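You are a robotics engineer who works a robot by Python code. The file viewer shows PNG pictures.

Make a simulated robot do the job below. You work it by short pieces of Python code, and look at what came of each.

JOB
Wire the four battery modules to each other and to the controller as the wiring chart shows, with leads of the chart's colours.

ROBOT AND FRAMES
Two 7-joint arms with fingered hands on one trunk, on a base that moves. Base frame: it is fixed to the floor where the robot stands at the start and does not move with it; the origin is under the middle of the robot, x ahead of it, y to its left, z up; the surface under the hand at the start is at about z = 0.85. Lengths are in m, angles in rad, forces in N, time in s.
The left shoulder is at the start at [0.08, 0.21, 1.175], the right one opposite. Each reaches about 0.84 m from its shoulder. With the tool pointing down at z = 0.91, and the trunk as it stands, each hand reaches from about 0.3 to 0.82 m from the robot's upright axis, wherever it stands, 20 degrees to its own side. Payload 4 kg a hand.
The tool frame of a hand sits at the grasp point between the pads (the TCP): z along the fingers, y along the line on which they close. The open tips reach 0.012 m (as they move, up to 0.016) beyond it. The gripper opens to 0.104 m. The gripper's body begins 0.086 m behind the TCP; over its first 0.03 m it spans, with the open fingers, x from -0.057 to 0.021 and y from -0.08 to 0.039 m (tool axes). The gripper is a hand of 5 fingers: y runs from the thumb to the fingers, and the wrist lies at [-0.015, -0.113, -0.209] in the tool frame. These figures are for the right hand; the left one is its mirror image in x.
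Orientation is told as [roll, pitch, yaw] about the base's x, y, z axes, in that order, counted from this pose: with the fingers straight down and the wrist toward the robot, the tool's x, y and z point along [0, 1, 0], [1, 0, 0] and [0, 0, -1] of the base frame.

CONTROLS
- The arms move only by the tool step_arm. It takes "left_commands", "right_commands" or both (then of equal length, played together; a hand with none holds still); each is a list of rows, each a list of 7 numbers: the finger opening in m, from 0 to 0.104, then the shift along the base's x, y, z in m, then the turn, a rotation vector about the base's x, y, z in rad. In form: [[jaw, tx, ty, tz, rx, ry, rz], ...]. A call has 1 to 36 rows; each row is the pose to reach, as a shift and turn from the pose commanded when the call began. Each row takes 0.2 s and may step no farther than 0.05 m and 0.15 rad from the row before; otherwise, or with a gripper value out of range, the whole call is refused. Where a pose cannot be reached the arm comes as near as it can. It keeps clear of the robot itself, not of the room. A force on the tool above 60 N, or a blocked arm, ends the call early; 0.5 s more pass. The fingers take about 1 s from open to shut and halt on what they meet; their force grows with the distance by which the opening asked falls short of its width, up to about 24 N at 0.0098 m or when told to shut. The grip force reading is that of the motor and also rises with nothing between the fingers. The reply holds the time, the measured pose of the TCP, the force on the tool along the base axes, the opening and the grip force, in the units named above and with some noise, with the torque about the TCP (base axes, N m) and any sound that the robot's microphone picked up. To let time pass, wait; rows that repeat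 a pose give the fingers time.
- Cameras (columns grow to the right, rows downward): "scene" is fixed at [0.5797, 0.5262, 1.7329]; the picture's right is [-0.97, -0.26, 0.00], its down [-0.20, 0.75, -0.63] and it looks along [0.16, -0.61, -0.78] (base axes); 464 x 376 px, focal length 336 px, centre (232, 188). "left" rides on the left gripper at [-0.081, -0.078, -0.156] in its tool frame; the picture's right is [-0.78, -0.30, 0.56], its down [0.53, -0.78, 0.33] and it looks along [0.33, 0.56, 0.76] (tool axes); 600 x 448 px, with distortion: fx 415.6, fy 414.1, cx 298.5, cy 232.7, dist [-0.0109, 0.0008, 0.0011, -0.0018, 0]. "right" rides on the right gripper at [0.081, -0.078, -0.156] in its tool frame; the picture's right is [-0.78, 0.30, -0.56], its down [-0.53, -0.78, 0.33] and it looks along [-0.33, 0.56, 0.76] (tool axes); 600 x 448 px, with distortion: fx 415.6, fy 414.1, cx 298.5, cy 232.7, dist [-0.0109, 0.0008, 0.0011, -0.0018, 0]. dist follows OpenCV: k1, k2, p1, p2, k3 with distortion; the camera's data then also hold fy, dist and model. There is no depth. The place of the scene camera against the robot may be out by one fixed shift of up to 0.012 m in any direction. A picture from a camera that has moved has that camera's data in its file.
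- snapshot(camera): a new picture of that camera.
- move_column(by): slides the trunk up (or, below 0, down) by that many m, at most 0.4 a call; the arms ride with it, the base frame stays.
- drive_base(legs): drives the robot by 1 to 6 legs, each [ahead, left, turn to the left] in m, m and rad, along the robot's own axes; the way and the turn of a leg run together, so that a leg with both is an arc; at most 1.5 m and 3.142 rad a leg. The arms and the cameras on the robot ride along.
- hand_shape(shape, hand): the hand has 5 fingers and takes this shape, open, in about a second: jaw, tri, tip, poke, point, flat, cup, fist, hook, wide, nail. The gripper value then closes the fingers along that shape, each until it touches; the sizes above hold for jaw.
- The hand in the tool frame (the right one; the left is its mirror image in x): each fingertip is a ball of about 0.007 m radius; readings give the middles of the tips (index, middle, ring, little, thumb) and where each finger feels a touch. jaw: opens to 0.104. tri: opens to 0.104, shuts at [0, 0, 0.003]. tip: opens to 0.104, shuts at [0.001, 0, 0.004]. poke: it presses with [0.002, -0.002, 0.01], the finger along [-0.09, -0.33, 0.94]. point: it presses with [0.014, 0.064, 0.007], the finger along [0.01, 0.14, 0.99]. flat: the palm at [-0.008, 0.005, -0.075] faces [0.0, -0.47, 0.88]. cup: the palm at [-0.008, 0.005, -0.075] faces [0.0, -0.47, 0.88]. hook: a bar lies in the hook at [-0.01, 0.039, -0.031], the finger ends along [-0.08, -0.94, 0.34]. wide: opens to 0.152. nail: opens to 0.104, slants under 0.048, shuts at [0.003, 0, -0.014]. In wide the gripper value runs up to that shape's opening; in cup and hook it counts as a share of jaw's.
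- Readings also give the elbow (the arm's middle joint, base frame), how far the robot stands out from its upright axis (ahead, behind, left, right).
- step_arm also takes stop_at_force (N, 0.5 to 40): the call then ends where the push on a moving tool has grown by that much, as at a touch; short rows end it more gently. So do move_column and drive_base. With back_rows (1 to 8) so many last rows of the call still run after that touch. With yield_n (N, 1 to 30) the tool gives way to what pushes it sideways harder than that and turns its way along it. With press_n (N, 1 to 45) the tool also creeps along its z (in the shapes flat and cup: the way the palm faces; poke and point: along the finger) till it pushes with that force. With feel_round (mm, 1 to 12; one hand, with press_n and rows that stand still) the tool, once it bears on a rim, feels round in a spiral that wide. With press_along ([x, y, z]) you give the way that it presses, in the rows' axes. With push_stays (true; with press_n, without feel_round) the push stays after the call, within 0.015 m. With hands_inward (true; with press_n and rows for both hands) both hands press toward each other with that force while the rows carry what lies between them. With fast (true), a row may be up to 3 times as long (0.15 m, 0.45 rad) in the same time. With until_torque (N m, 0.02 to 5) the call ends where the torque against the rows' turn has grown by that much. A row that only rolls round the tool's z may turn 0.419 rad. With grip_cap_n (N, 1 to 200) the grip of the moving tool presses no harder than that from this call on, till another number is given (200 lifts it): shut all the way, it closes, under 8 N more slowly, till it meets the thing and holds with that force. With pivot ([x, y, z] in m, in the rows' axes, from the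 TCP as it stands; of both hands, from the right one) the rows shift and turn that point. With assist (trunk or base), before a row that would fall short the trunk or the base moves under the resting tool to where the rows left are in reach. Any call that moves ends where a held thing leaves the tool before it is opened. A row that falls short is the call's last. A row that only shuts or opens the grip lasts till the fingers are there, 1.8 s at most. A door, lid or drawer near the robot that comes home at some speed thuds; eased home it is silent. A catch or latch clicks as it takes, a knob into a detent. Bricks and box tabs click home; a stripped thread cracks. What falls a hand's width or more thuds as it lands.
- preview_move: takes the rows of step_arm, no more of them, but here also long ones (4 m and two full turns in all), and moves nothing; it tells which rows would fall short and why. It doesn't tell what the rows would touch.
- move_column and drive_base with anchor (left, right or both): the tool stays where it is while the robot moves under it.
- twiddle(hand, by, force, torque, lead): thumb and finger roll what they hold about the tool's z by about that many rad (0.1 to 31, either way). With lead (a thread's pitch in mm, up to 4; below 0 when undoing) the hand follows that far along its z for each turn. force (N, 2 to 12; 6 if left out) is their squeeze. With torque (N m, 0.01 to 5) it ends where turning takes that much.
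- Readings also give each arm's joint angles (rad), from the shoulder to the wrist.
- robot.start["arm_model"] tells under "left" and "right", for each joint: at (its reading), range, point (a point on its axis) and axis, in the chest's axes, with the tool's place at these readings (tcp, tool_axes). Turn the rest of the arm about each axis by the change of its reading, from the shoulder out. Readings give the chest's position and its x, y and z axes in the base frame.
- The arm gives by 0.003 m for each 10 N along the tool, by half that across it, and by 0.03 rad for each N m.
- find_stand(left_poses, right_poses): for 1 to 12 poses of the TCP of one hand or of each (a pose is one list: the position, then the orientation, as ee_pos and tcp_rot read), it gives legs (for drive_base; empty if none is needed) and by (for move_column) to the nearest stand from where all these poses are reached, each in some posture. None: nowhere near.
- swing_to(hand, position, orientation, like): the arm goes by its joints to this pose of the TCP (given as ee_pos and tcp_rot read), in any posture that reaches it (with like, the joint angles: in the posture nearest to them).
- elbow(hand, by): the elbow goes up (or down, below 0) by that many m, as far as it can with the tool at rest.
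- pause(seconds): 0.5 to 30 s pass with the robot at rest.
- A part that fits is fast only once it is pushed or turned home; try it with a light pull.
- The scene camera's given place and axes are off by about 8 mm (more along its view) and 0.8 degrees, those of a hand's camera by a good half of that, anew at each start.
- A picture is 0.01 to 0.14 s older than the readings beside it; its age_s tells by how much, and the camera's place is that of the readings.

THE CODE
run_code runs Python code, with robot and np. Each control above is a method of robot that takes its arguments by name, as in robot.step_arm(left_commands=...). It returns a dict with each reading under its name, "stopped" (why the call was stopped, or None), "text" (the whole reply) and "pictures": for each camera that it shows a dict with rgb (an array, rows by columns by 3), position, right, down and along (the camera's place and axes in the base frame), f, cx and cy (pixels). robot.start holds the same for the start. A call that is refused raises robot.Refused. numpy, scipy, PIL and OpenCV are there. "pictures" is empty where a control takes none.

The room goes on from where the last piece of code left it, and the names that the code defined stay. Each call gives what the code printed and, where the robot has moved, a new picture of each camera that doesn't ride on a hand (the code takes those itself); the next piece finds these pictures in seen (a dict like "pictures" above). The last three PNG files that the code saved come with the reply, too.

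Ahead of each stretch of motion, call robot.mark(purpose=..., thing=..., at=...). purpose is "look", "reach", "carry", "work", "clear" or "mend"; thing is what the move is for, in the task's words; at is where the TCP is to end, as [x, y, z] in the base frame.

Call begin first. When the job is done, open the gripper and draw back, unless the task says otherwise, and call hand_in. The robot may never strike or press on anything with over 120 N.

Request:
begin()

```text
The code runs in /workdir/runs/start0.
time: 0.0
left_ee_pos: [0.5292, 0.1575, 1.1177]
left_tcp_rot: [0.005, 0.002, -0.001]
left_ft_force: [0.5, 0.3, 0.4]
left_torque: [0.0, -0.01, -0.04]
left_grip_width: 0.1036
left_gripper_force: 0.1
left_shape: jaw
left_fingertips: [[-0.0057, 0.0575, 0.0029], [0.0114, 0.0599, 0.0034], [0.0277, 0.0598, -0.0003], [0.0432, 0.0572, -0.0189], [-0.0003, -0.0594, 0.0016]]
left_joint angles: [-0.569, 1.285, 0.572, 1.691, -0.742, -2.016, -0.445]
left_elbow: [0.3143, 0.0477, 1.0728]
right_ee_pos: [0.4519, -0.2668, 1.2028]
right_tcp_rot: [0.003, 0.0, 0.0]
right_ft_force: [-0.1, 0.7, -0.4]
right_torque: [-0.01, -0.01, 0.0]
right_grip_width: 0.1038
right_gripper_force: 0.0
right_shape: jaw
right_fingertips: [[0.006, 0.0583, 0.0031], [-0.0105, 0.0593, 0.0041], [-0.0279, 0.0591, -0.0003], [-0.0434, 0.0572, -0.0197], [0.0009, -0.0584, 0.0022]]
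right_joint angles: [0.923, 1.658, -0.63, 1.745, 1.321, -2.014, 0.646]
right_elbow: [0.2503, -0.4584, 1.1848]
trunk travel left (down, up): [-0.55, 0.29]
robot x, y, heading: [-0.0002, -0.0012, 0.004]
stands out: [0.606, 0.27, 0.298, 0.534]
chest position: [0.003, -0.0015, 1.1746]
chest axes: [[1.0, 0.0, -0.0027], [0.0, 1.0, 0.0011], [0.0027, -0.0011, 1.0]]
at 0 s; pictures: scene
```

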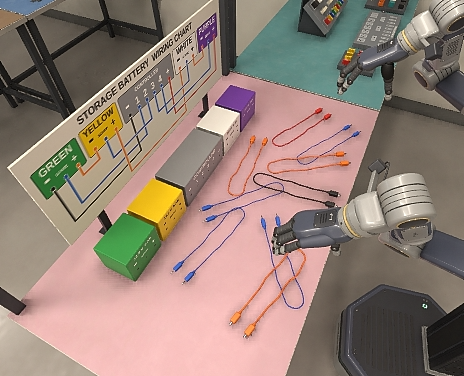

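```python
from PIL import Image
import cv2, os, json
print(os.getcwd())
print(robot.start.keys())
P={}
for c in ['scene','left','right']:
    r=robot.snapshot(camera=c)
    p=r['pictures'][c]; P[c]=p
    print(c,{k:v for k,v in p.items() if k!='rgb'})
    im=Image.fromarray(p['rgb'])
    s=3 if c=='scene' else 2
    im.resize((im.width*s,im.height*s),Image.LANCZOS).save(f'{c}0.png')
print(robot.start['arm_model'])
```

```text
/workdir/runs/start0
dict_keys(['stopped', 'text', 'time', 'left_ee_pos', 'left_tcp_rot', 'left_ft_force', 'left_torque', 'left_grip_width', 'left_gripper_force', 'left_shape', 'left_fingertips', 'left_joint angles', 'left_elbow', 'right_ee_pos', 'right_tcp_rot', 'right_ft_force', 'right_torque', 'right_grip_width', 'right_gripper_force', 'right_shape', 'right_fingertips', 'right_joint angles', 'right_elbow', 'trunk travel left (down, up)', 'robot x, y, heading', 'stands out', 'chest position', 'chest axes', 'pictures', 'arm_model'])
scene {'position': array([0.5797, 0.5262, 1.7329]), 'right': array([-0.9667, -0.2559,  0.    ]), 'down': array([-0.1991,  0.752 , -0.6284]), 'along': array([ 0.1608, -0.6075, -0.7779]), 'f': 336.2, 'cx': 232.0, 'cy': 188.0, 'age_s': 0.105}
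left {'position': array([0.4508, 0.0762, 1.2734]), 'right': array([-0.2977, -0.7752, -0.5571]), 'down': array([-0.7768,  0.5359, -0.3307]), 'along': array([ 0.555 ,  0.3343, -0.7617]), 'f': 415.6, 'cx': 298.5, 'cy': 232.7, 'fy': 414.1, 'dist': array([-0.0109,  0.0008,  0.0011, -0.0018,  0.    ]), 'model': 'radial', 'age_s': 0.106}
right {'position': array([ 0.3723, -0.1848,  1.3604]), 'right': array([ 0.2958, -0.777 ,  0.5556]), 'down': array([-0.778 , -0.5335, -0.3319]), 'along': array([ 0.5543, -0.3341, -0.7623]), 'f': 415.6, 'cx': 298.5, 'cy': 232.7, 'fy': 414.1, 'dist': array([-0.0109,  0.0008,  0.0011, -0.0018,  0.    ]), 'model': 'radial', 'age_s': 0.106}
{'left': {'at': [-0.56933, 1.28369, 0.57247, 1.6921, -0.74124, -2.01516, -0.44436], 'range': [[-1.8675, 1.8675], [-1.15192, 2.16421], [-2.56563, 2.56563], [0.03491, 2.56563], [-2.86234, 2.86234], [-2.00713, 2.00713], [-3.00197, 3.00197]], 'point': [[0.0766, 0.2113, 0.0701], [0.0768, 0.2113, 0.0001], [0.1496, 0.1647, -0.0252], [0.3096, 0.0495, -0.1002], [0.3296, 0.0963, -0.0164], [0.409, 0.1757, 0.154], [0.4513, 0.1756, 0.0983]], 'axis': [[-0.0027, 0.0011, 1.0], [-0.539, -0.8423, -0.0006], [-0.8086, 0.5173, 0.2803], [-0.3253, -0.7901, 0.5196], [-0.3888, -0.3891, -0.8351], [0.3421, -0.9026, 0.2613], [-0.6053, 0.001, 0.796]], 'slides': [False, False, False, False, False, False, False], 'tcp': [0.5233, 0.1604, -0.0547], 'tool_axes': [[0.0001, 1.0, -0.0012], [1.0, -0.0001, 0.0043], [0.0043, -0.0012, -1.0]]}, 'right': {'at': [0.9231, 1.65771, -0.63041, 1.74463, 1.32191, -2.01394, 0.64507], 'range': [[-1.8675, 1.8675], [-1.15192, 2.16421], [-2.56563, 2.56563], [0.03491, 2.56563], [-2.86234, 2.86234], [-2.00713, 2.00713], [-3.00197, 3.00197]], 'point': [[0.0766, -0.2087, 0.0705], [0.0768, -0.2087, 0.0005], [0.1309, -0.2802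, 0.0086], [0.2485, -0.4553, 0.0112], [0.2655, -0.3889, 0.0814], [0.3298, -0.278, 0.2401], [0.3722, -0.278, 0.1843]], 'axis': [[0.0027, -0.0011, -1.0], [-0.7974, -0.6034, -0.0015], [0.6009, -0.7943, 0.0893], [-0.6767, -0.446, 0.5858], [0.3152, 0.5436, 0.7779], [0.4781, -0.799, 0.3646], [0.6054, -0.0009, -0.7959]], 'slides': [False, False, False, False, False, False, False], 'tcp': [0.4442, -0.2632, 0.0313], 'tool_axes': [[0.0004, 1.0, -0.0008], [1.0, -0.0004, 0.0046], [0.0046, -0.0008, -1.0]]}}
at 0 s; pictures: scene0.png, left0.png, right0.png
```

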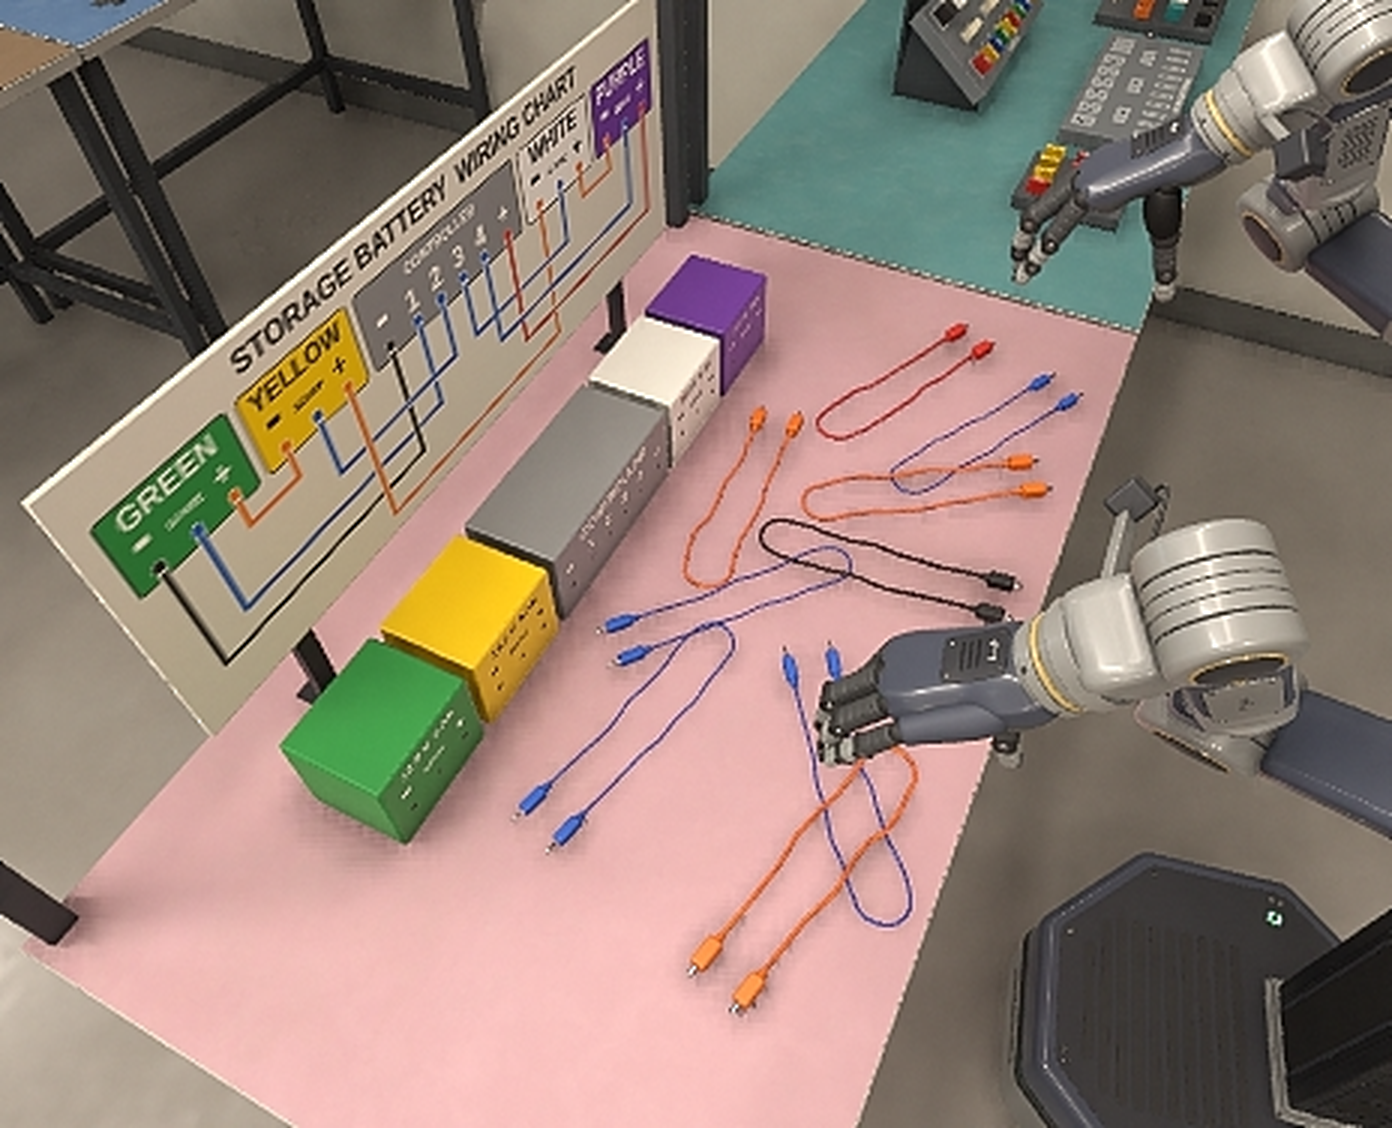

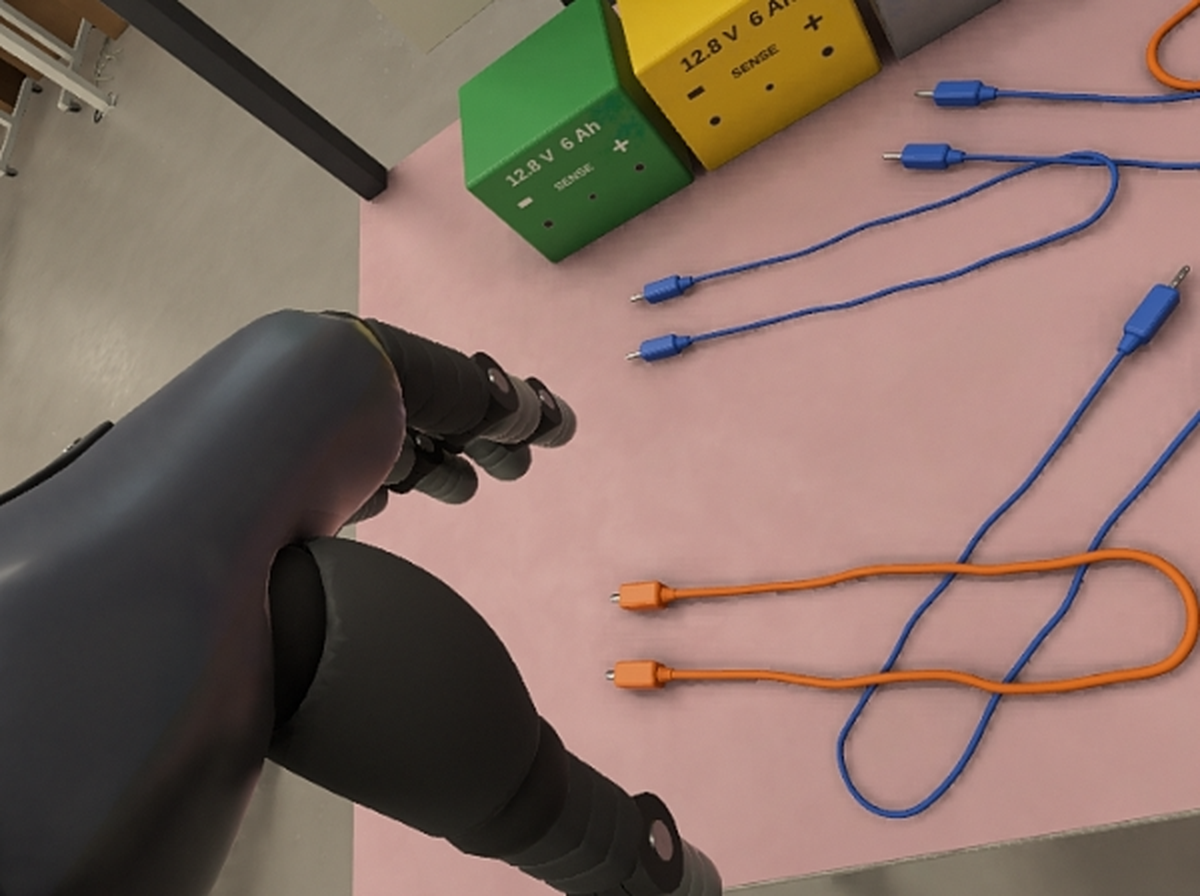

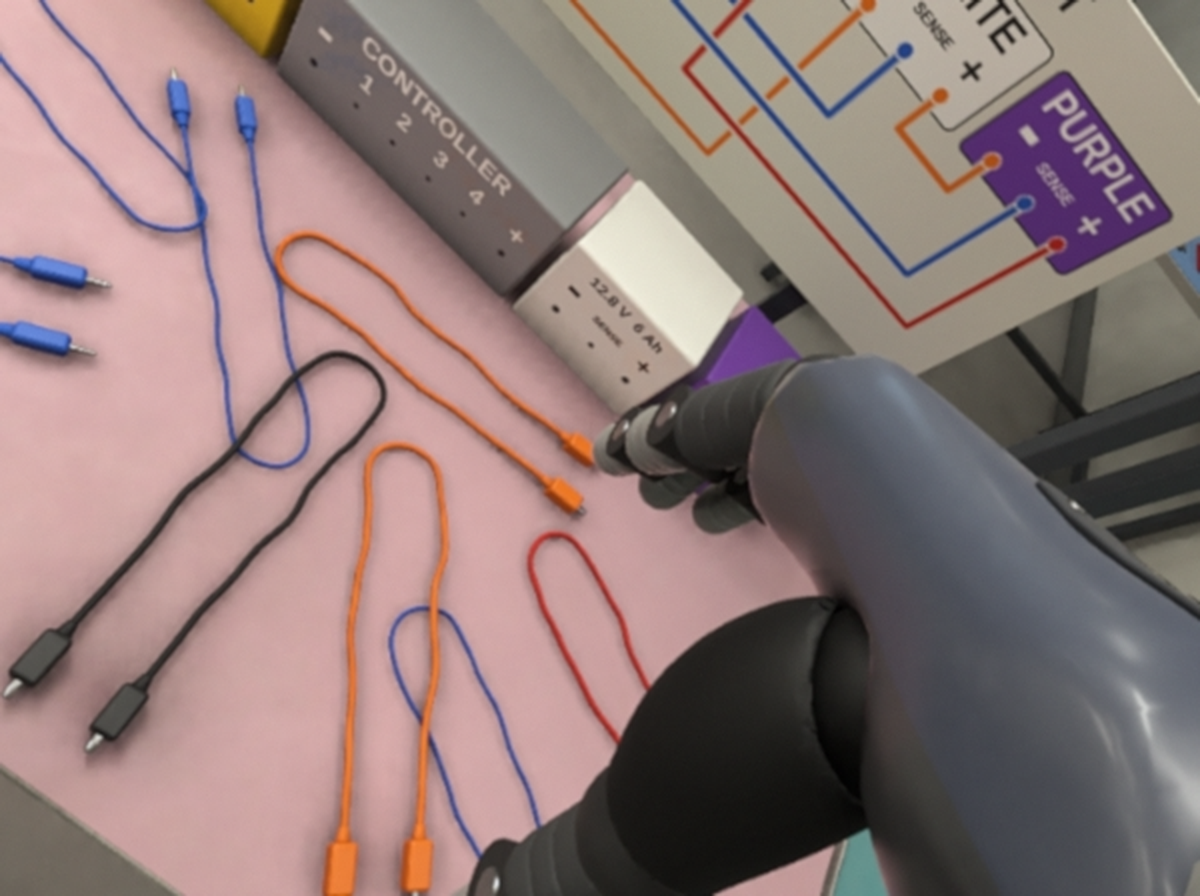

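```python
from scipy.spatial.transform import Rotation as Rot
def snap(c,n=1):
    ims=[]
    for i in range(n):
        p=robot.snapshot(camera=c)['pictures'][c]; ims.append(p['rgb'].astype(np.float32))
    p=dict(p); p['rgb']=np.clip(np.mean(ims,0),0,255).astype(np.uint8); return p
def camR(p): return np.array([p['right'],p['down'],p['along']],float)
def Kof(p): return np.array([[p['f'],0,p['cx']],[0,p.get('fy',p['f']),p['cy']],[0,0,1.]])
def Dof(p): return np.array(p.get('dist',np.zeros(5)),float)
def ray(p,uv):
    n=cv2.undistortPoints(np.array([[uv]],float),Kof(p),Dof(p))[0,0]
    d=camR(p).T@np.array([n[0],n[1],1.]); return np.array(p['position'],float),d/np.linalg.norm(d)
def proj(p,X):
    X=np.asarray(X,float); sh=X.shape[:-1]
    c=(X.reshape(-1,3)-p['position'])@camR(p).T
    x=c[:,0]/c[:,2]; y=c[:,1]/c[:,2]; k1,k2,p1,p2,k3=Dof(p); r2=x*x+y*y
    f=1+k1*r2+k2*r2**2+k3*r2**3
    xd=x*f+2*p1*x*y+p2*(r2+2*x*x); yd=y*f+p1*(r2+2*y*y)+2*p2*x*y
    K=Kof(p)
    uv=np.stack([K[0,0]*xd+K[0,2],K[1,1]*yd+K[1,2]],-1); uv[c[:,2]<=0]=-1e4
    return uv.reshape(sh+(2,))
def onplane(p,uv,z=0.85,ax=2):
    o,d=ray(p,uv); t=(z-o[ax])/d[ax]; return o+t*d
def tri(obs):
    A=np.zeros((3,3));b=np.zeros(3);rs=[]
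    for p,uv in obs:
        o,d=ray(p,uv); M=np.eye(3)-np.outer(d,d); A+=M;b+=M@o;rs.append((o,M))
    X=np.linalg.solve(A,b); return X,[round(float(np.linalg.norm(M@(X-o))),4) for o,M in rs]
def rect(p,O,U,V,w,h):
    i,j=np.meshgrid(np.arange(w),np.arange(h))
    X=np.array(O)+i[...,None]*np.array(U)+j[...,None]*np.array(V)
    uv=proj(p,X).astype(np.float32)
    return cv2.remap(p['rgb'],uv[...,0],uv[...,1],cv2.INTER_CUBIC)
def save(a,name,s=1):
    im=Image.fromarray(a)
    if s!=1: im=im.resize((int(im.width*s),int(im.height*s)),Image.BICUBIC)
    im.save(name)
P0={c:snap(c,8) for c in ['scene','left','right']}
def px(u,v,s): return ((u+.5)/s-.5,(v+.5)/s-.5)
S,L,R=P0['scene'],P0['left'],P0['right']
for n,o in {'green bl':[(S,px(405,842,3)),(L,px(556,262,2))],'green tl':[(S,px(377,787,3)),(L,px(467,188,2))],
  'yellow br':[(S,px(559,618,3)),(L,px(881,70,2)),(R,px(275,63,2))],
  'blue1':[(S,px(621,623,3)),(L,px(957,93,2)),(R,px(246,112,2))],
  'blue2':[(S,px(631,656,3)),(L,px(925,156,2)),(R,px(179,98,2))],
  'blue3':[(S,px(790,668,3)),(L,px(1152,313,2)),(R,px(58,272,2))],
  'black':[(S,px(1001,579,3)),(R,px(119,712,2))],
  'whitetr':[(S,px(718,342,3)),(R,px(693,368,2))],
  'ch purple+':[(S,px(643,108,3)),(R,px(1056,244,2))],
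  'ch white-':[(S,px(541,205,3)),(R,px(868,4,2))],
  }.items(): print(n,tri(o))
top=lambda p,z=0.855,res=0.001: rect(p,[1.0,0.65,z],[0,-res,0],[-res,0,0],1300,750)
save(top(S),'topS.png')
save(top(L),'topL.png');save(top(R),'topR.png')
```

```text
green bl (array([0.93249826, 0.22758117, 0.86181194]), [0.0012, 0.0012])
green tl (array([0.93248862, 0.22661362, 0.96281046]), [0.0042, 0.0042])
yellow br (array([ 0.88219019, -0.03716206,  0.85865142]), [0.0094, 0.0139, 0.0074])
blue1 (array([ 0.81786141, -0.04975936,  0.86536063]), [0.0045, 0.009, 0.0056])
blue2 (array([ 0.79557101, -0.01476569,  0.86253581]), [0.0039, 0.0083, 0.0055])
blue3 (array([ 0.63468173, -0.03988494,  0.86567386]), [0.0046, 0.0089, 0.0055])
black (array([ 0.43482093, -0.20333276,  0.88138956]), [0.0006, 0.0006])
whitetr (array([ 0.80003409, -0.41317038,  0.95437811]), [0.0071, 0.0071])
ch purple+ (array([ 0.93387911, -0.56434944,  1.14802868]), [0.0083, 0.0083])
ch white- (array([ 0.97890012, -0.34867176,  1.14677701]), [0.006, 0.006])
at 0 s; pictures: topS.png, topL.png, topR.png
```

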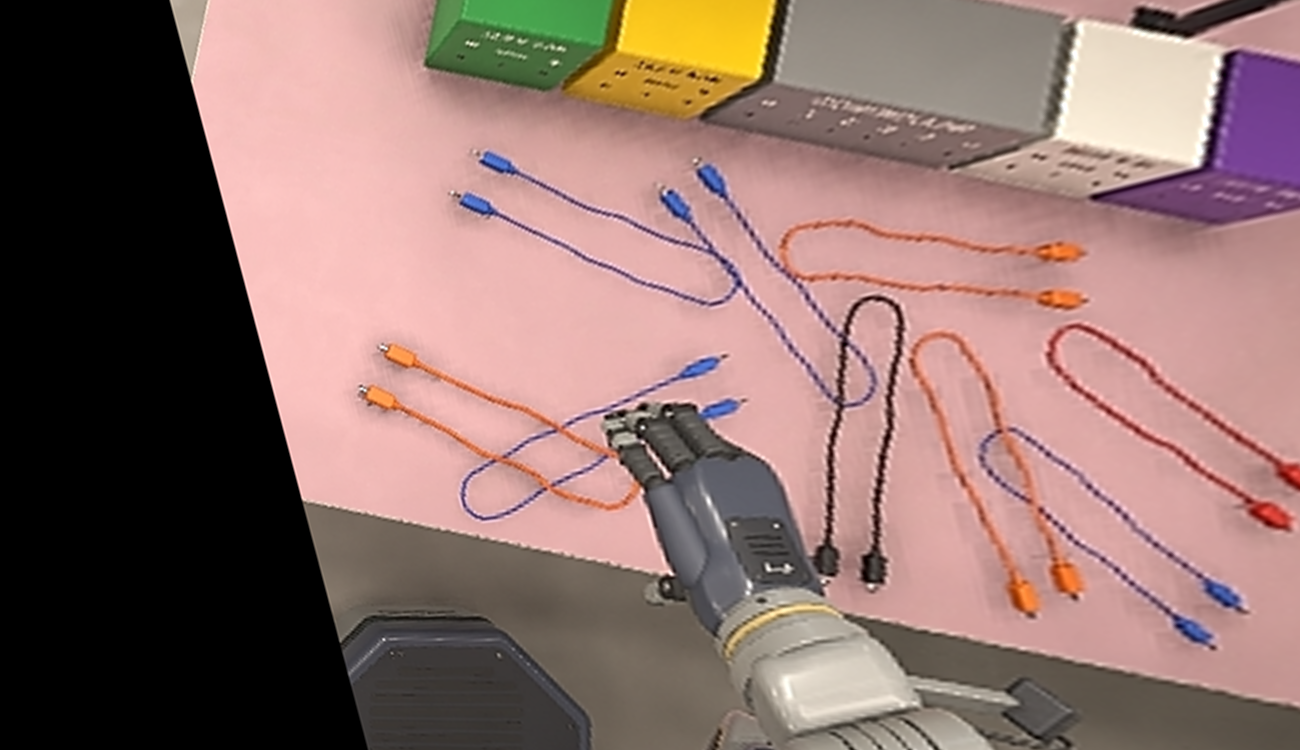

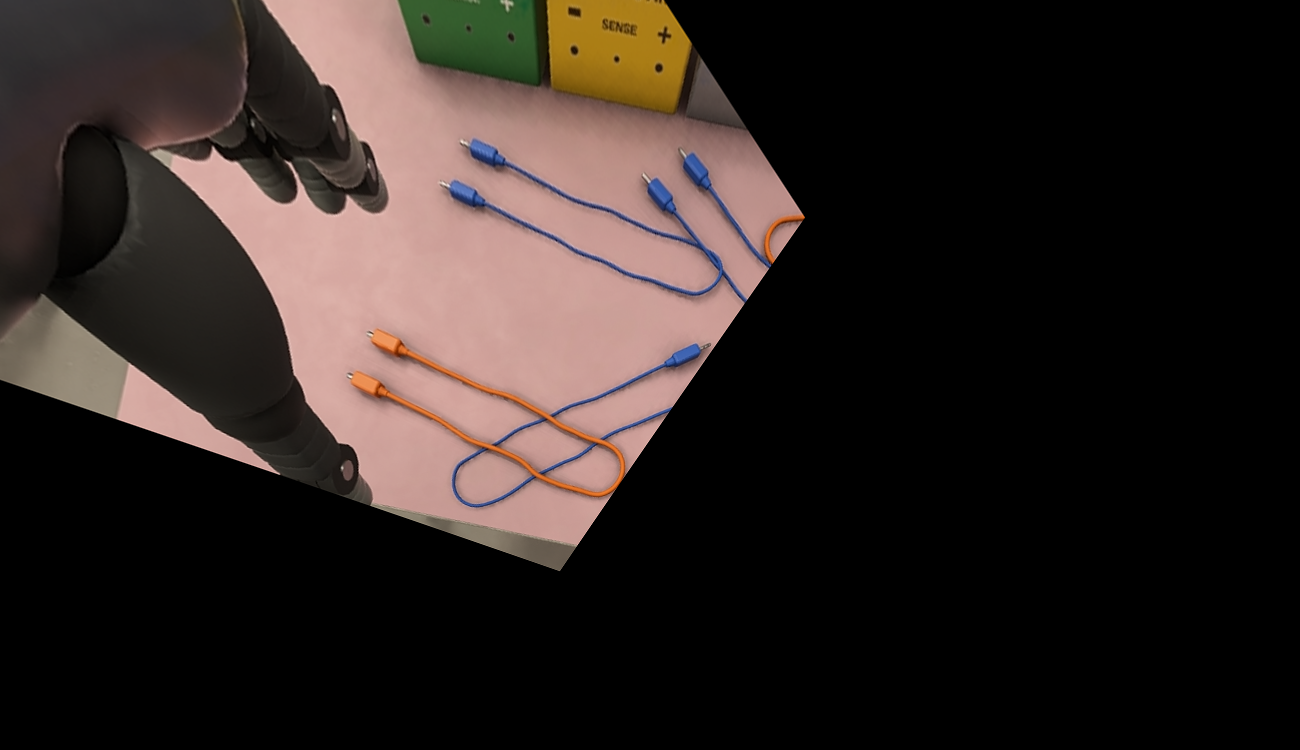

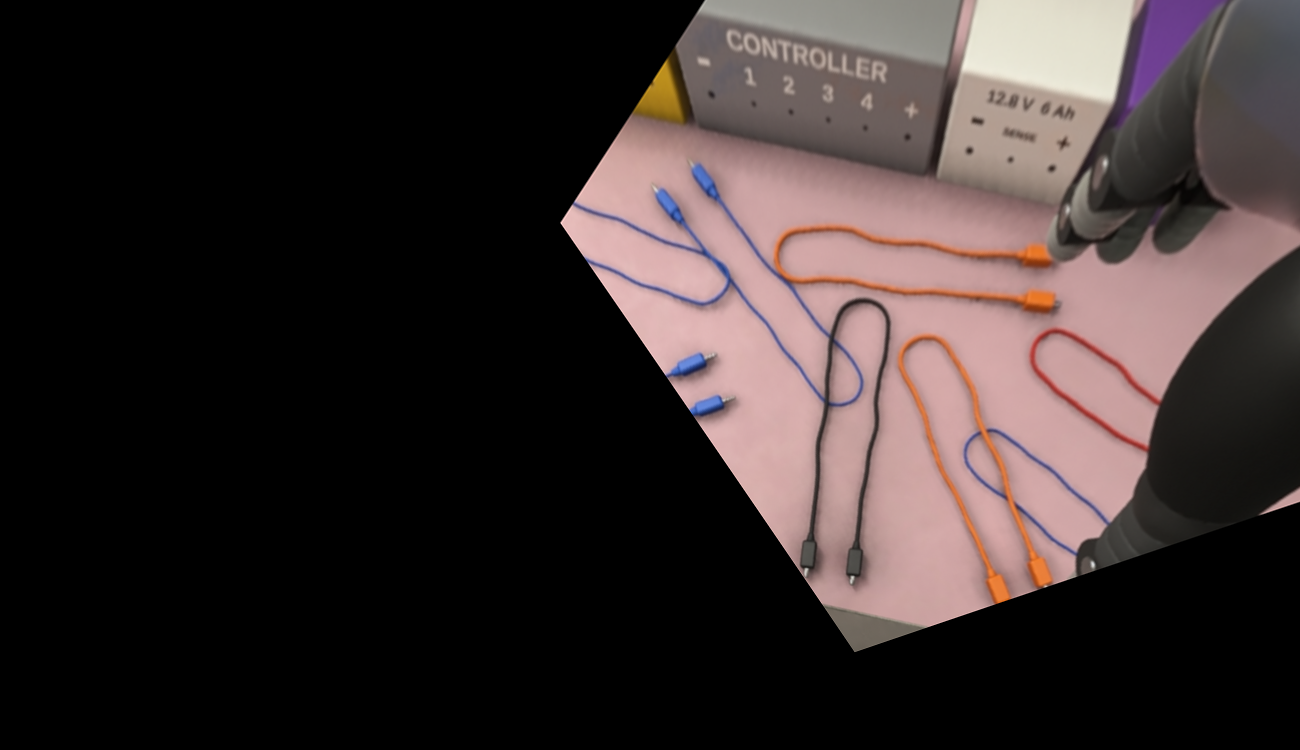

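```python
a=np.radians(-11.7)
n_=np.array([np.cos(a),np.sin(a),0]); l_=np.array([-np.sin(a),np.cos(a),0])
O=np.array([0.9789,-0.3487,1.1468])+l_*0.62+np.array([0,0,0.15])
res=0.0006
A=rect(S,O,-l_*res,[0,0,-res],1550,620); B=rect(R,O,-l_*res,[0,0,-res],1550,620)
save(np.vstack([A,B]),'chart.png')
save(L['rgb'][230:400,270:420],'a.png',7)
save(np.hstack([L['rgb'][20:220,300:600]]),'b.png',5)
```

```text
at 0 s; pictures: chart.png, a.png, b.png
```

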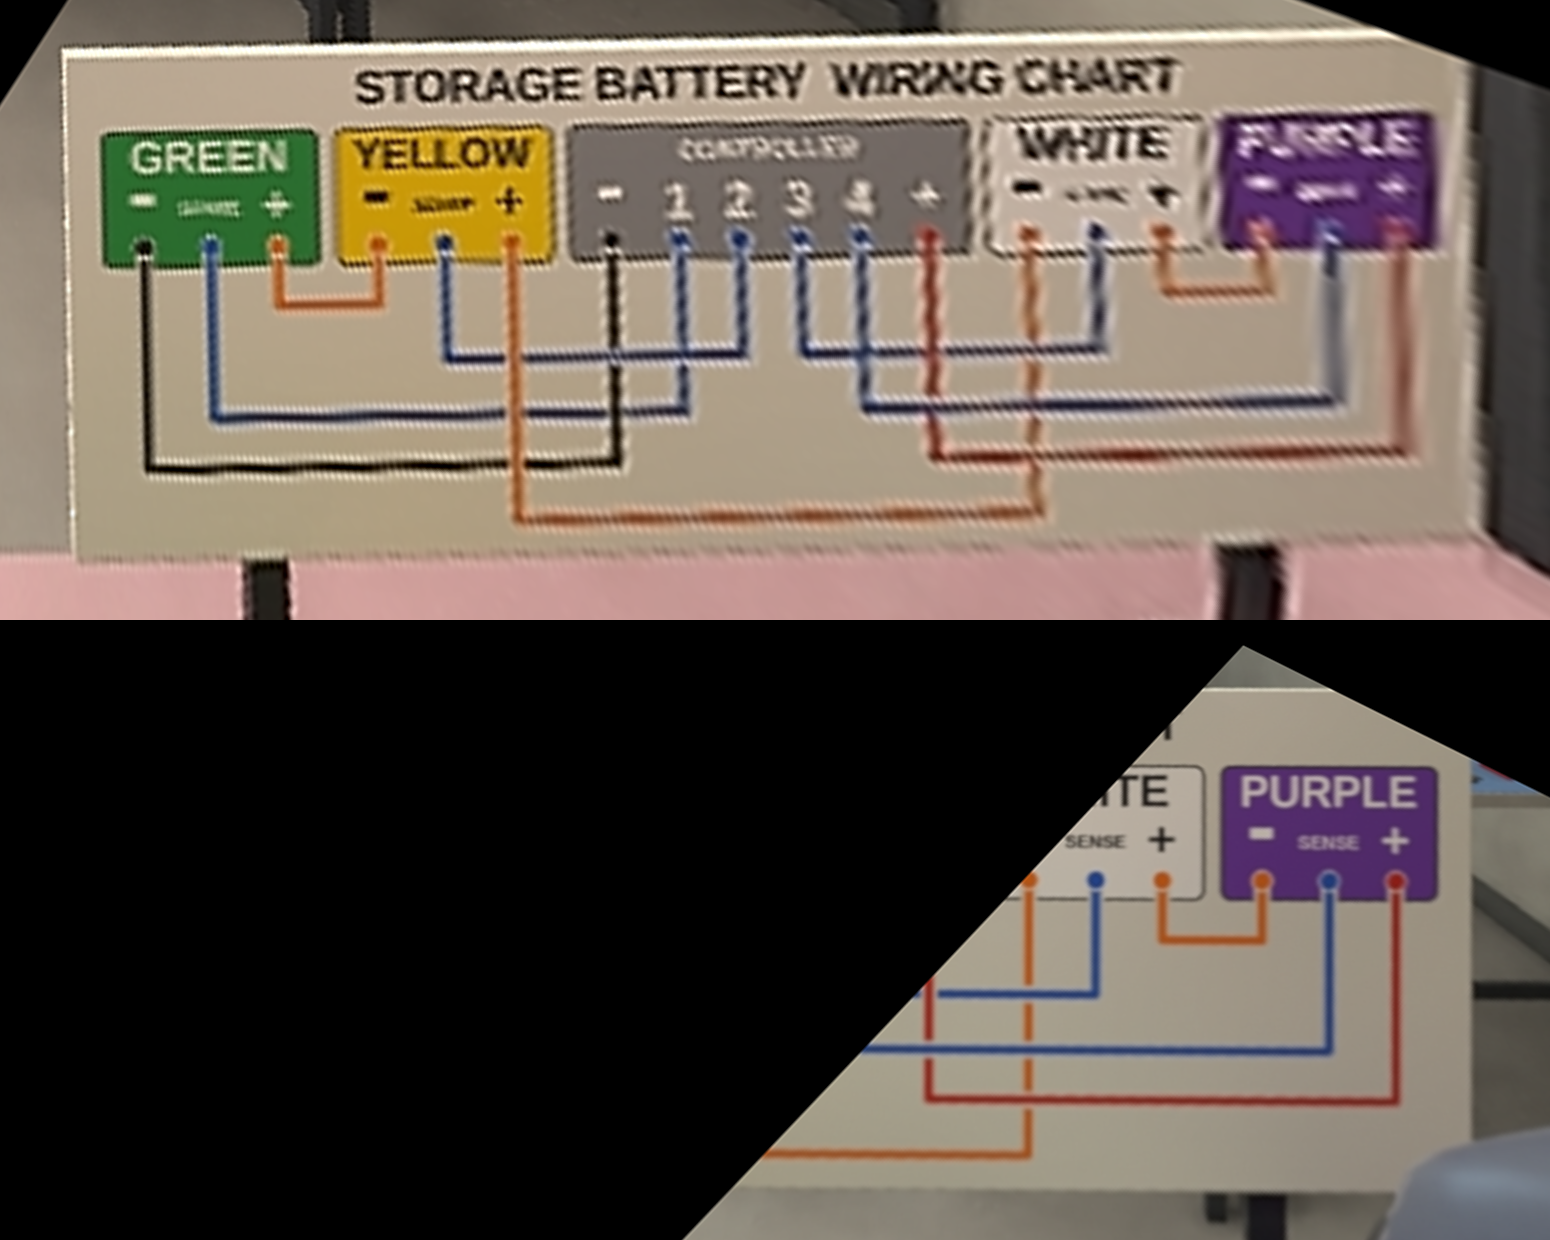

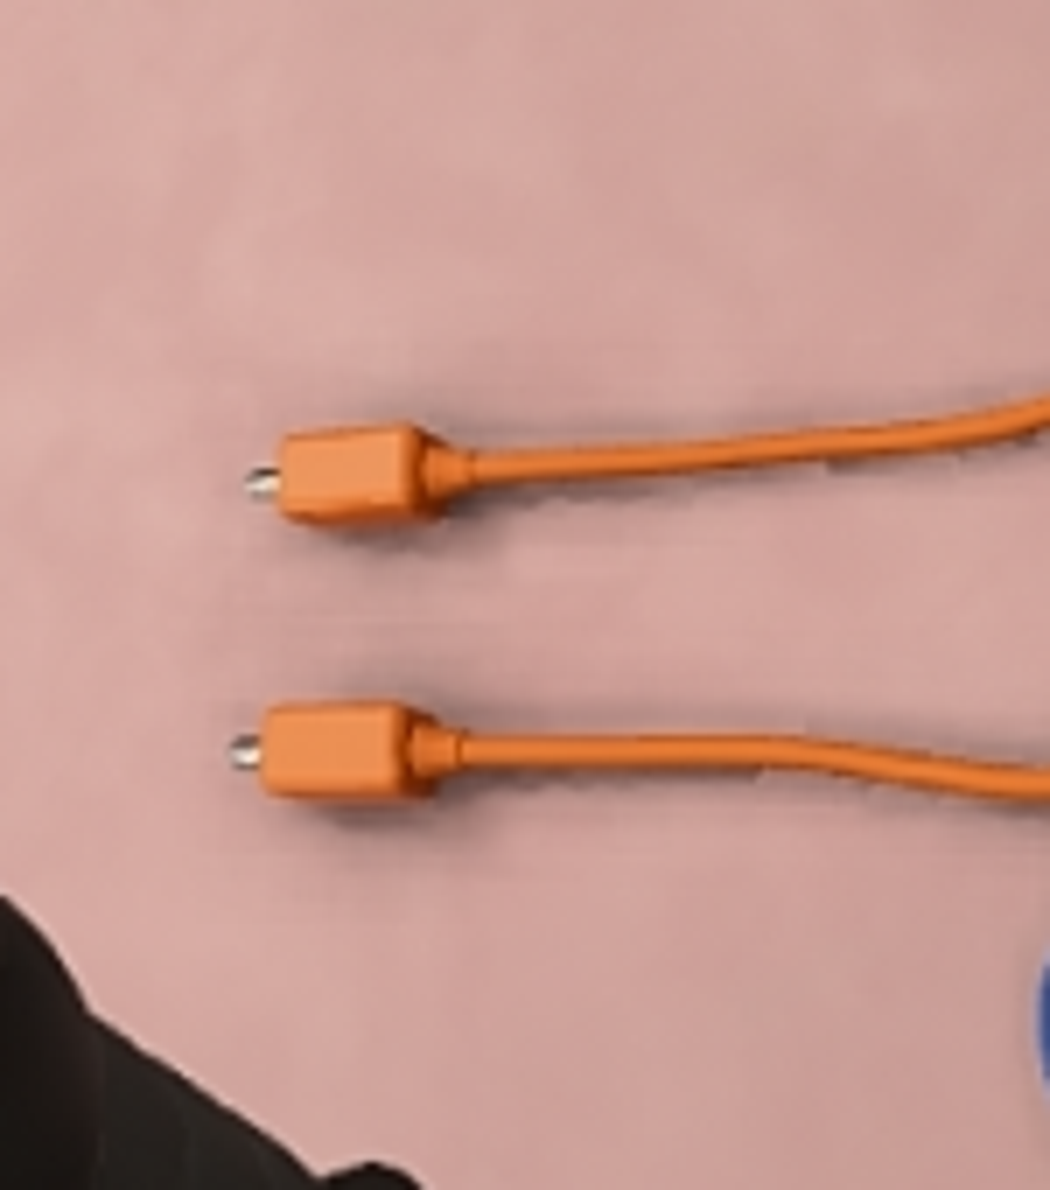

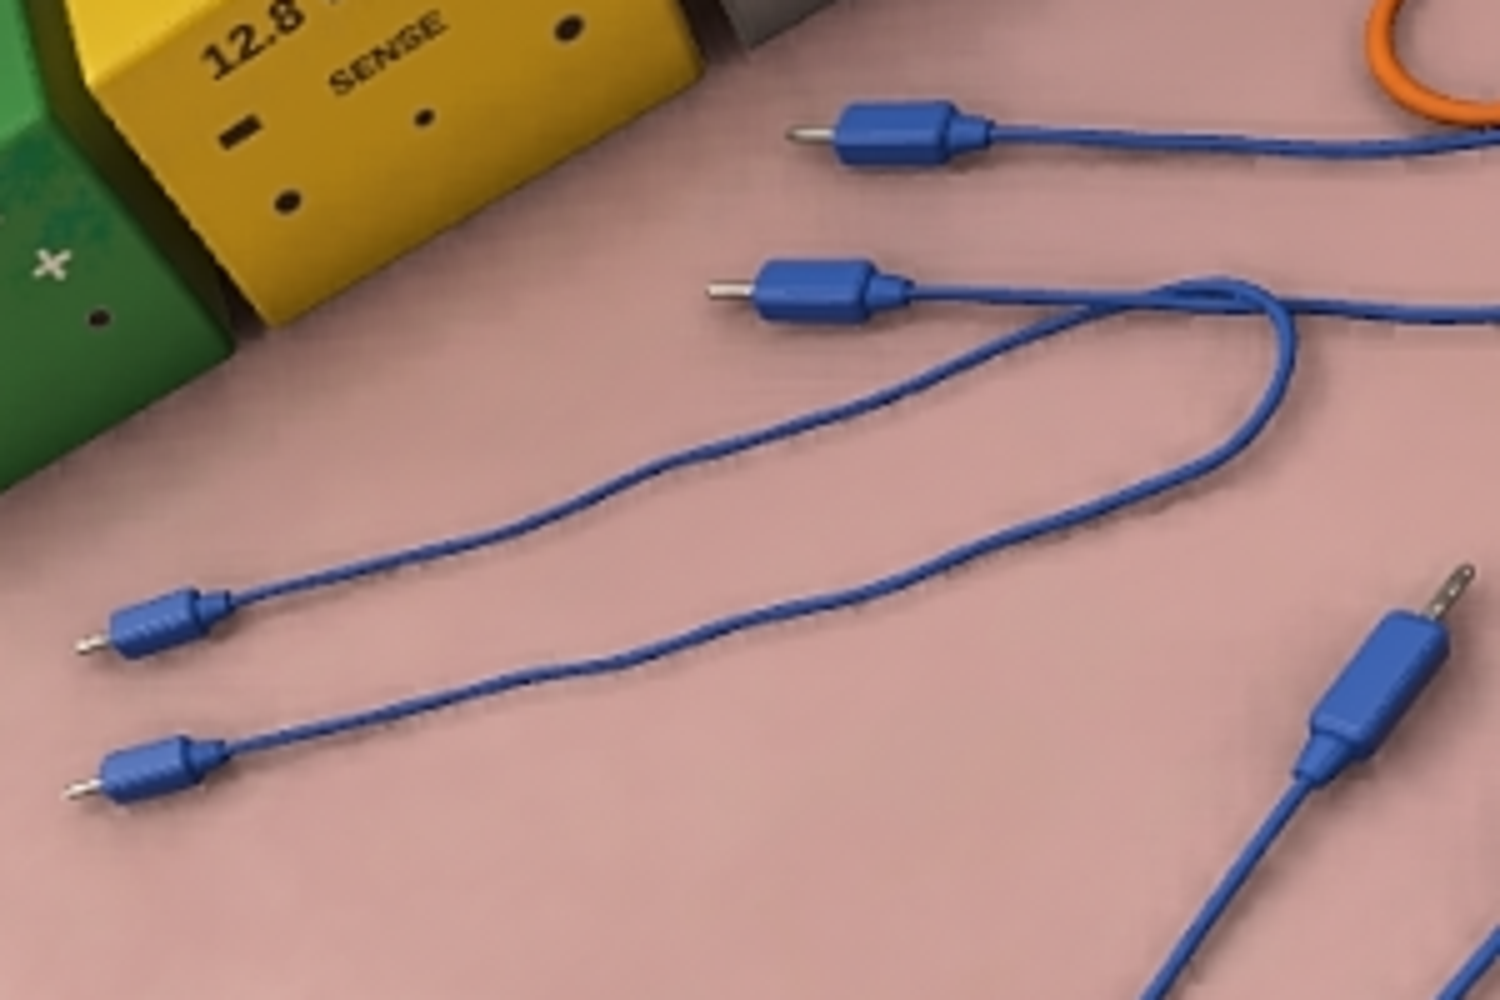

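```python
from scipy.optimize import least_squares
AM=robot.start['arm_model']
R0=np.array([[0,1,0],[1,0,0],[0,0,-1.]]).T
def rpy2R(r): return Rot.from_euler('xyz',r).as_matrix()@R0
def R2rpy(M): return Rot.from_matrix(M@R0.T).as_euler('xyz')
def rv(v): return Rot.from_rotvec(v).as_matrix()
def rod(a,t):
    K=np.array([[0,-a[2],a[1]],[a[2],0,-a[0]],[-a[1],a[0],0]]); return np.eye(3)+np.sin(t)*K+(1-np.cos(t))*K@K
AMn={h:dict(at=np.array(m['at']),rg=np.array(m['range']),pt=np.array(m['point']),ax=np.array(m['axis'])/np.linalg.norm(m['axis'],axis=1)[:,None],tcp=np.array(m['tcp']),R=np.array(m['tool_axes']).T) for h,m in AM.items()}
def fk(h,q):
    m=AMn[h]; Rr=np.eye(3); t=np.zeros(3); pts=[];axs=[]
    for i in range(7):
        pts.append(Rr@m['pt'][i]+t); axs.append(Rr@m['ax'][i])
        Ri=rod(m['ax'][i],q[i]-m['at'][i]); ti=m['pt'][i]-Ri@m['pt'][i]
        t=Rr@ti+t; Rr=Rr@Ri
    return Rr@m['tcp']+t,Rr@m['R'],np.array(pts),np.array(axs)
def ik(h,p,Rt,q0,it=60,center=0.05):
    m=AMn[h]; q=np.clip(np.array(q0,float),m['rg'][:,0],m['rg'][:,1]); mid=m['rg'].mean(1); hw=(m['rg'][:,1]-m['rg'][:,0])/2
    for k in range(it):
        x,Rr,pts,axs=fk(h,q)
        e=np.r_[p-x,0.3*Rot.from_matrix(Rt@Rr.T).as_rotvec()]
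        J=np.vstack([np.cross(axs,x-pts).T,0.3*axs.T])
        Ji=J.T@np.linalg.inv(J@J.T+1e-4*np.eye(6))
        z=-((q-mid)/hw)**5*center*10*(k<it-8)
        dq=Ji@e+(np.eye(7)-Ji@J)@z
        dq*=min(1,0.3/(np.abs(dq).max()+1e-9))
        q=np.clip(q+dq,m['rg'][:,0],m['rg'][:,1])
    x,Rr,pts,axs=fk(h,q)
    err=np.linalg.norm(p-x)+0.3*np.linalg.norm(Rot.from_matrix(Rt@Rr.T).as_rotvec())
    return q,err,np.min(np.minimum(q-m['rg'][:,0],m['rg'][:,1]-q)),pts
def Rz(a): return rv([0,0,a])
def graspR(h,head,tilt,roll=0.):
    # plug points along heading 'head'; tool z leans toward it by tilt
    d=np.array([np.cos(head),np.sin(head),0]); up=np.array([0,0,1.])
    z=d*np.sin(tilt)-up*np.cos(tilt); x=d*np.cos(tilt)+up*np.sin(tilt)
    if h=='left': x=-x
    M=np.array([x,np.cross(z,x),z]).T
    return rv(d*roll)@M
D=np.radians
for tilt in (30,45):
  for zc in (1.175,1.30):
    print('tilt',tilt,'chest z',zc)
    for u in (0.55,0.62,0.69,0.76):
        row=[]
        for v in (0.2,0.1,0,-0.1,-0.2,-0.3,-0.4,-0.5,-0.6):
            q=AMn['right']['at']
            q,e,mg,pts=ik('right',np.array([0.55,-0.25,0.9-zc]),graspR('right',D(60),D(tilt)),q,30)
            q,e,mg,pts=ik('right',np.array([u,v,0.885-zc]),graspR('right',0,D(tilt)),q)
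            row.append('  --   ' if e>0.002 else f'{mg:.2f}/{pts[3,2]+zc:.2f}')
        print(u,*row)
```

```text
tilt 30 chest z 1.175
0.55   --    0.38/1.04 0.52/1.01 0.59/0.97 0.54/0.92 0.46/0.90 0.53/0.90 0.65/0.91 0.82/0.94
0.62   --      --    0.50/1.02 0.60/0.98 0.59/0.95 0.55/0.92 0.60/0.92 0.72/0.95 0.87/0.98
0.69   --      --      --    0.55/1.01 0.60/0.98 0.63/0.96 0.70/0.97 0.75/1.00 0.37/1.05
0.76   --      --      --      --    0.22/1.06 0.39/1.04 0.33/1.05   --      --   
tilt 30 chest z 1.3
0.55   --      --    0.58/1.08 0.59/1.04 0.58/1.01 0.69/1.01 0.85/1.01 1.01/1.02 0.94/1.04
0.62   --      --    0.29/1.12 0.68/1.07 0.72/1.04 0.79/1.03 0.91/1.03 0.88/1.05 0.55/1.09
0.69   --      --      --    0.13/1.14 0.53/1.09 0.65/1.07 0.61/1.08 0.37/1.11   --   
0.76   --      --      --      --      --      --      --      --      --   
tilt 45 chest z 1.175
0.55   --    0.43/1.00 0.55/0.95 0.57/0.91 0.54/0.88 0.65/0.88 0.81/0.88 0.95/0.89 1.05/0.91
0.62   --    0.20/1.05 0.62/0.98 0.70/0.94 0.70/0.91 0.75/0.90 0.86/0.90 1.00/0.91 1.02/0.94
0.69   --      --    0.39/1.02 0.75/0.97 0.81/0.94 0.87/0.93 0.97/0.93 0.94/0.95 0.63/0.99
0.76   --      --      --    0.22/1.04 0.58/1.00 0.69/0.98 0.65/0.98 0.43/1.01   --   
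tilt 45 chest z 1.3
0.55   --      --    0.35/1.05 0.51/1.01 0.61/1.00 0.80/1.00 1.07/1.00 1.22/1.01 0.99/1.02
0.62   --      --    0.24/1.09 0.50/1.04 0.67/1.02 0.83/1.01 1.05/1.01 0.97/1.03 0.67/1.06
0.69   --      --      --    0.35/1.09 0.60/1.06 0.79/1.05 0.75/1.05 0.56/1.07   --   
0.76   --      --      --      --      --    0.14/1.12 0.01/1.14   --      --
at 0 s; pictures: none, as the robot has not moved
```

```python
robot.mark(purpose="reach",thing="blue lead plug",at=[0.827,-0.05,0.86])
r=robot.hand_shape(shape='tip',hand='right')
print(r['text'])
p=snap('right',2); save(p['rgb'],'a.png',2)
p=snap('scene',6); save(p['rgb'][0:130,310:464],'b.png',7)
```

```text
time: 0.9
left_ee_pos: [0.5287, 0.1576, 1.1179]
left_tcp_rot: [0.005, 0.002, -0.001]
left_ft_force: [0.9, 0.7, 0.2]
left_torque: [0.03, 0.01, -0.01]
left_grip_width: 0.1036
left_gripper_force: 0.0
left_shape: jaw
left_fingertips: [[-0.0057, 0.0575, 0.0029], [0.0114, 0.0599, 0.0034], [0.0277, 0.0598, -0.0003], [0.0432, 0.0572, -0.0189], [-0.0003, -0.0594, 0.0016]]
left_joint angles: [-0.569, 1.285, 0.571, 1.693, -0.742, -2.016, -0.445]
left_elbow: [0.3149, 0.0479, 1.0751]
right_ee_pos: [0.4516, -0.2664, 1.2031]
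right_tcp_rot: [0.003, 0.0, 0.0]
right_ft_force: [-0.5, 1.1, -0.1]
right_torque: [-0.03, 0.0, -0.02]
right_grip_width: 0.1029
right_gripper_force: 0.0
right_shape: tip
right_fingertips: [[0.0014, 0.0574, 0.0027], [-0.0094, -0.0042, -0.0418], [-0.0255, -0.0084, -0.0496], [-0.0374, -0.0086, -0.0561], [0.0009, -0.0584, 0.0022]]
right_joint angles: [0.922, 1.658, -0.63, 1.744, 1.323, -2.016, 0.648]
right_elbow: [0.2502, -0.4563, 1.1835]
trunk travel left (down, up): [-0.55, 0.29]
robot x, y, heading: [-0.0002, -0.0012, 0.004]
stands out: [0.605, 0.27, 0.298, 0.534]
chest position: [0.0029, -0.0015, 1.1746]
chest axes: [[1.0, 0.0, -0.0027], [0.0, 1.0, 0.0011], [0.0027, -0.0011, 1.0]]
at 1 s; pictures: scene, a.png, b.png
```

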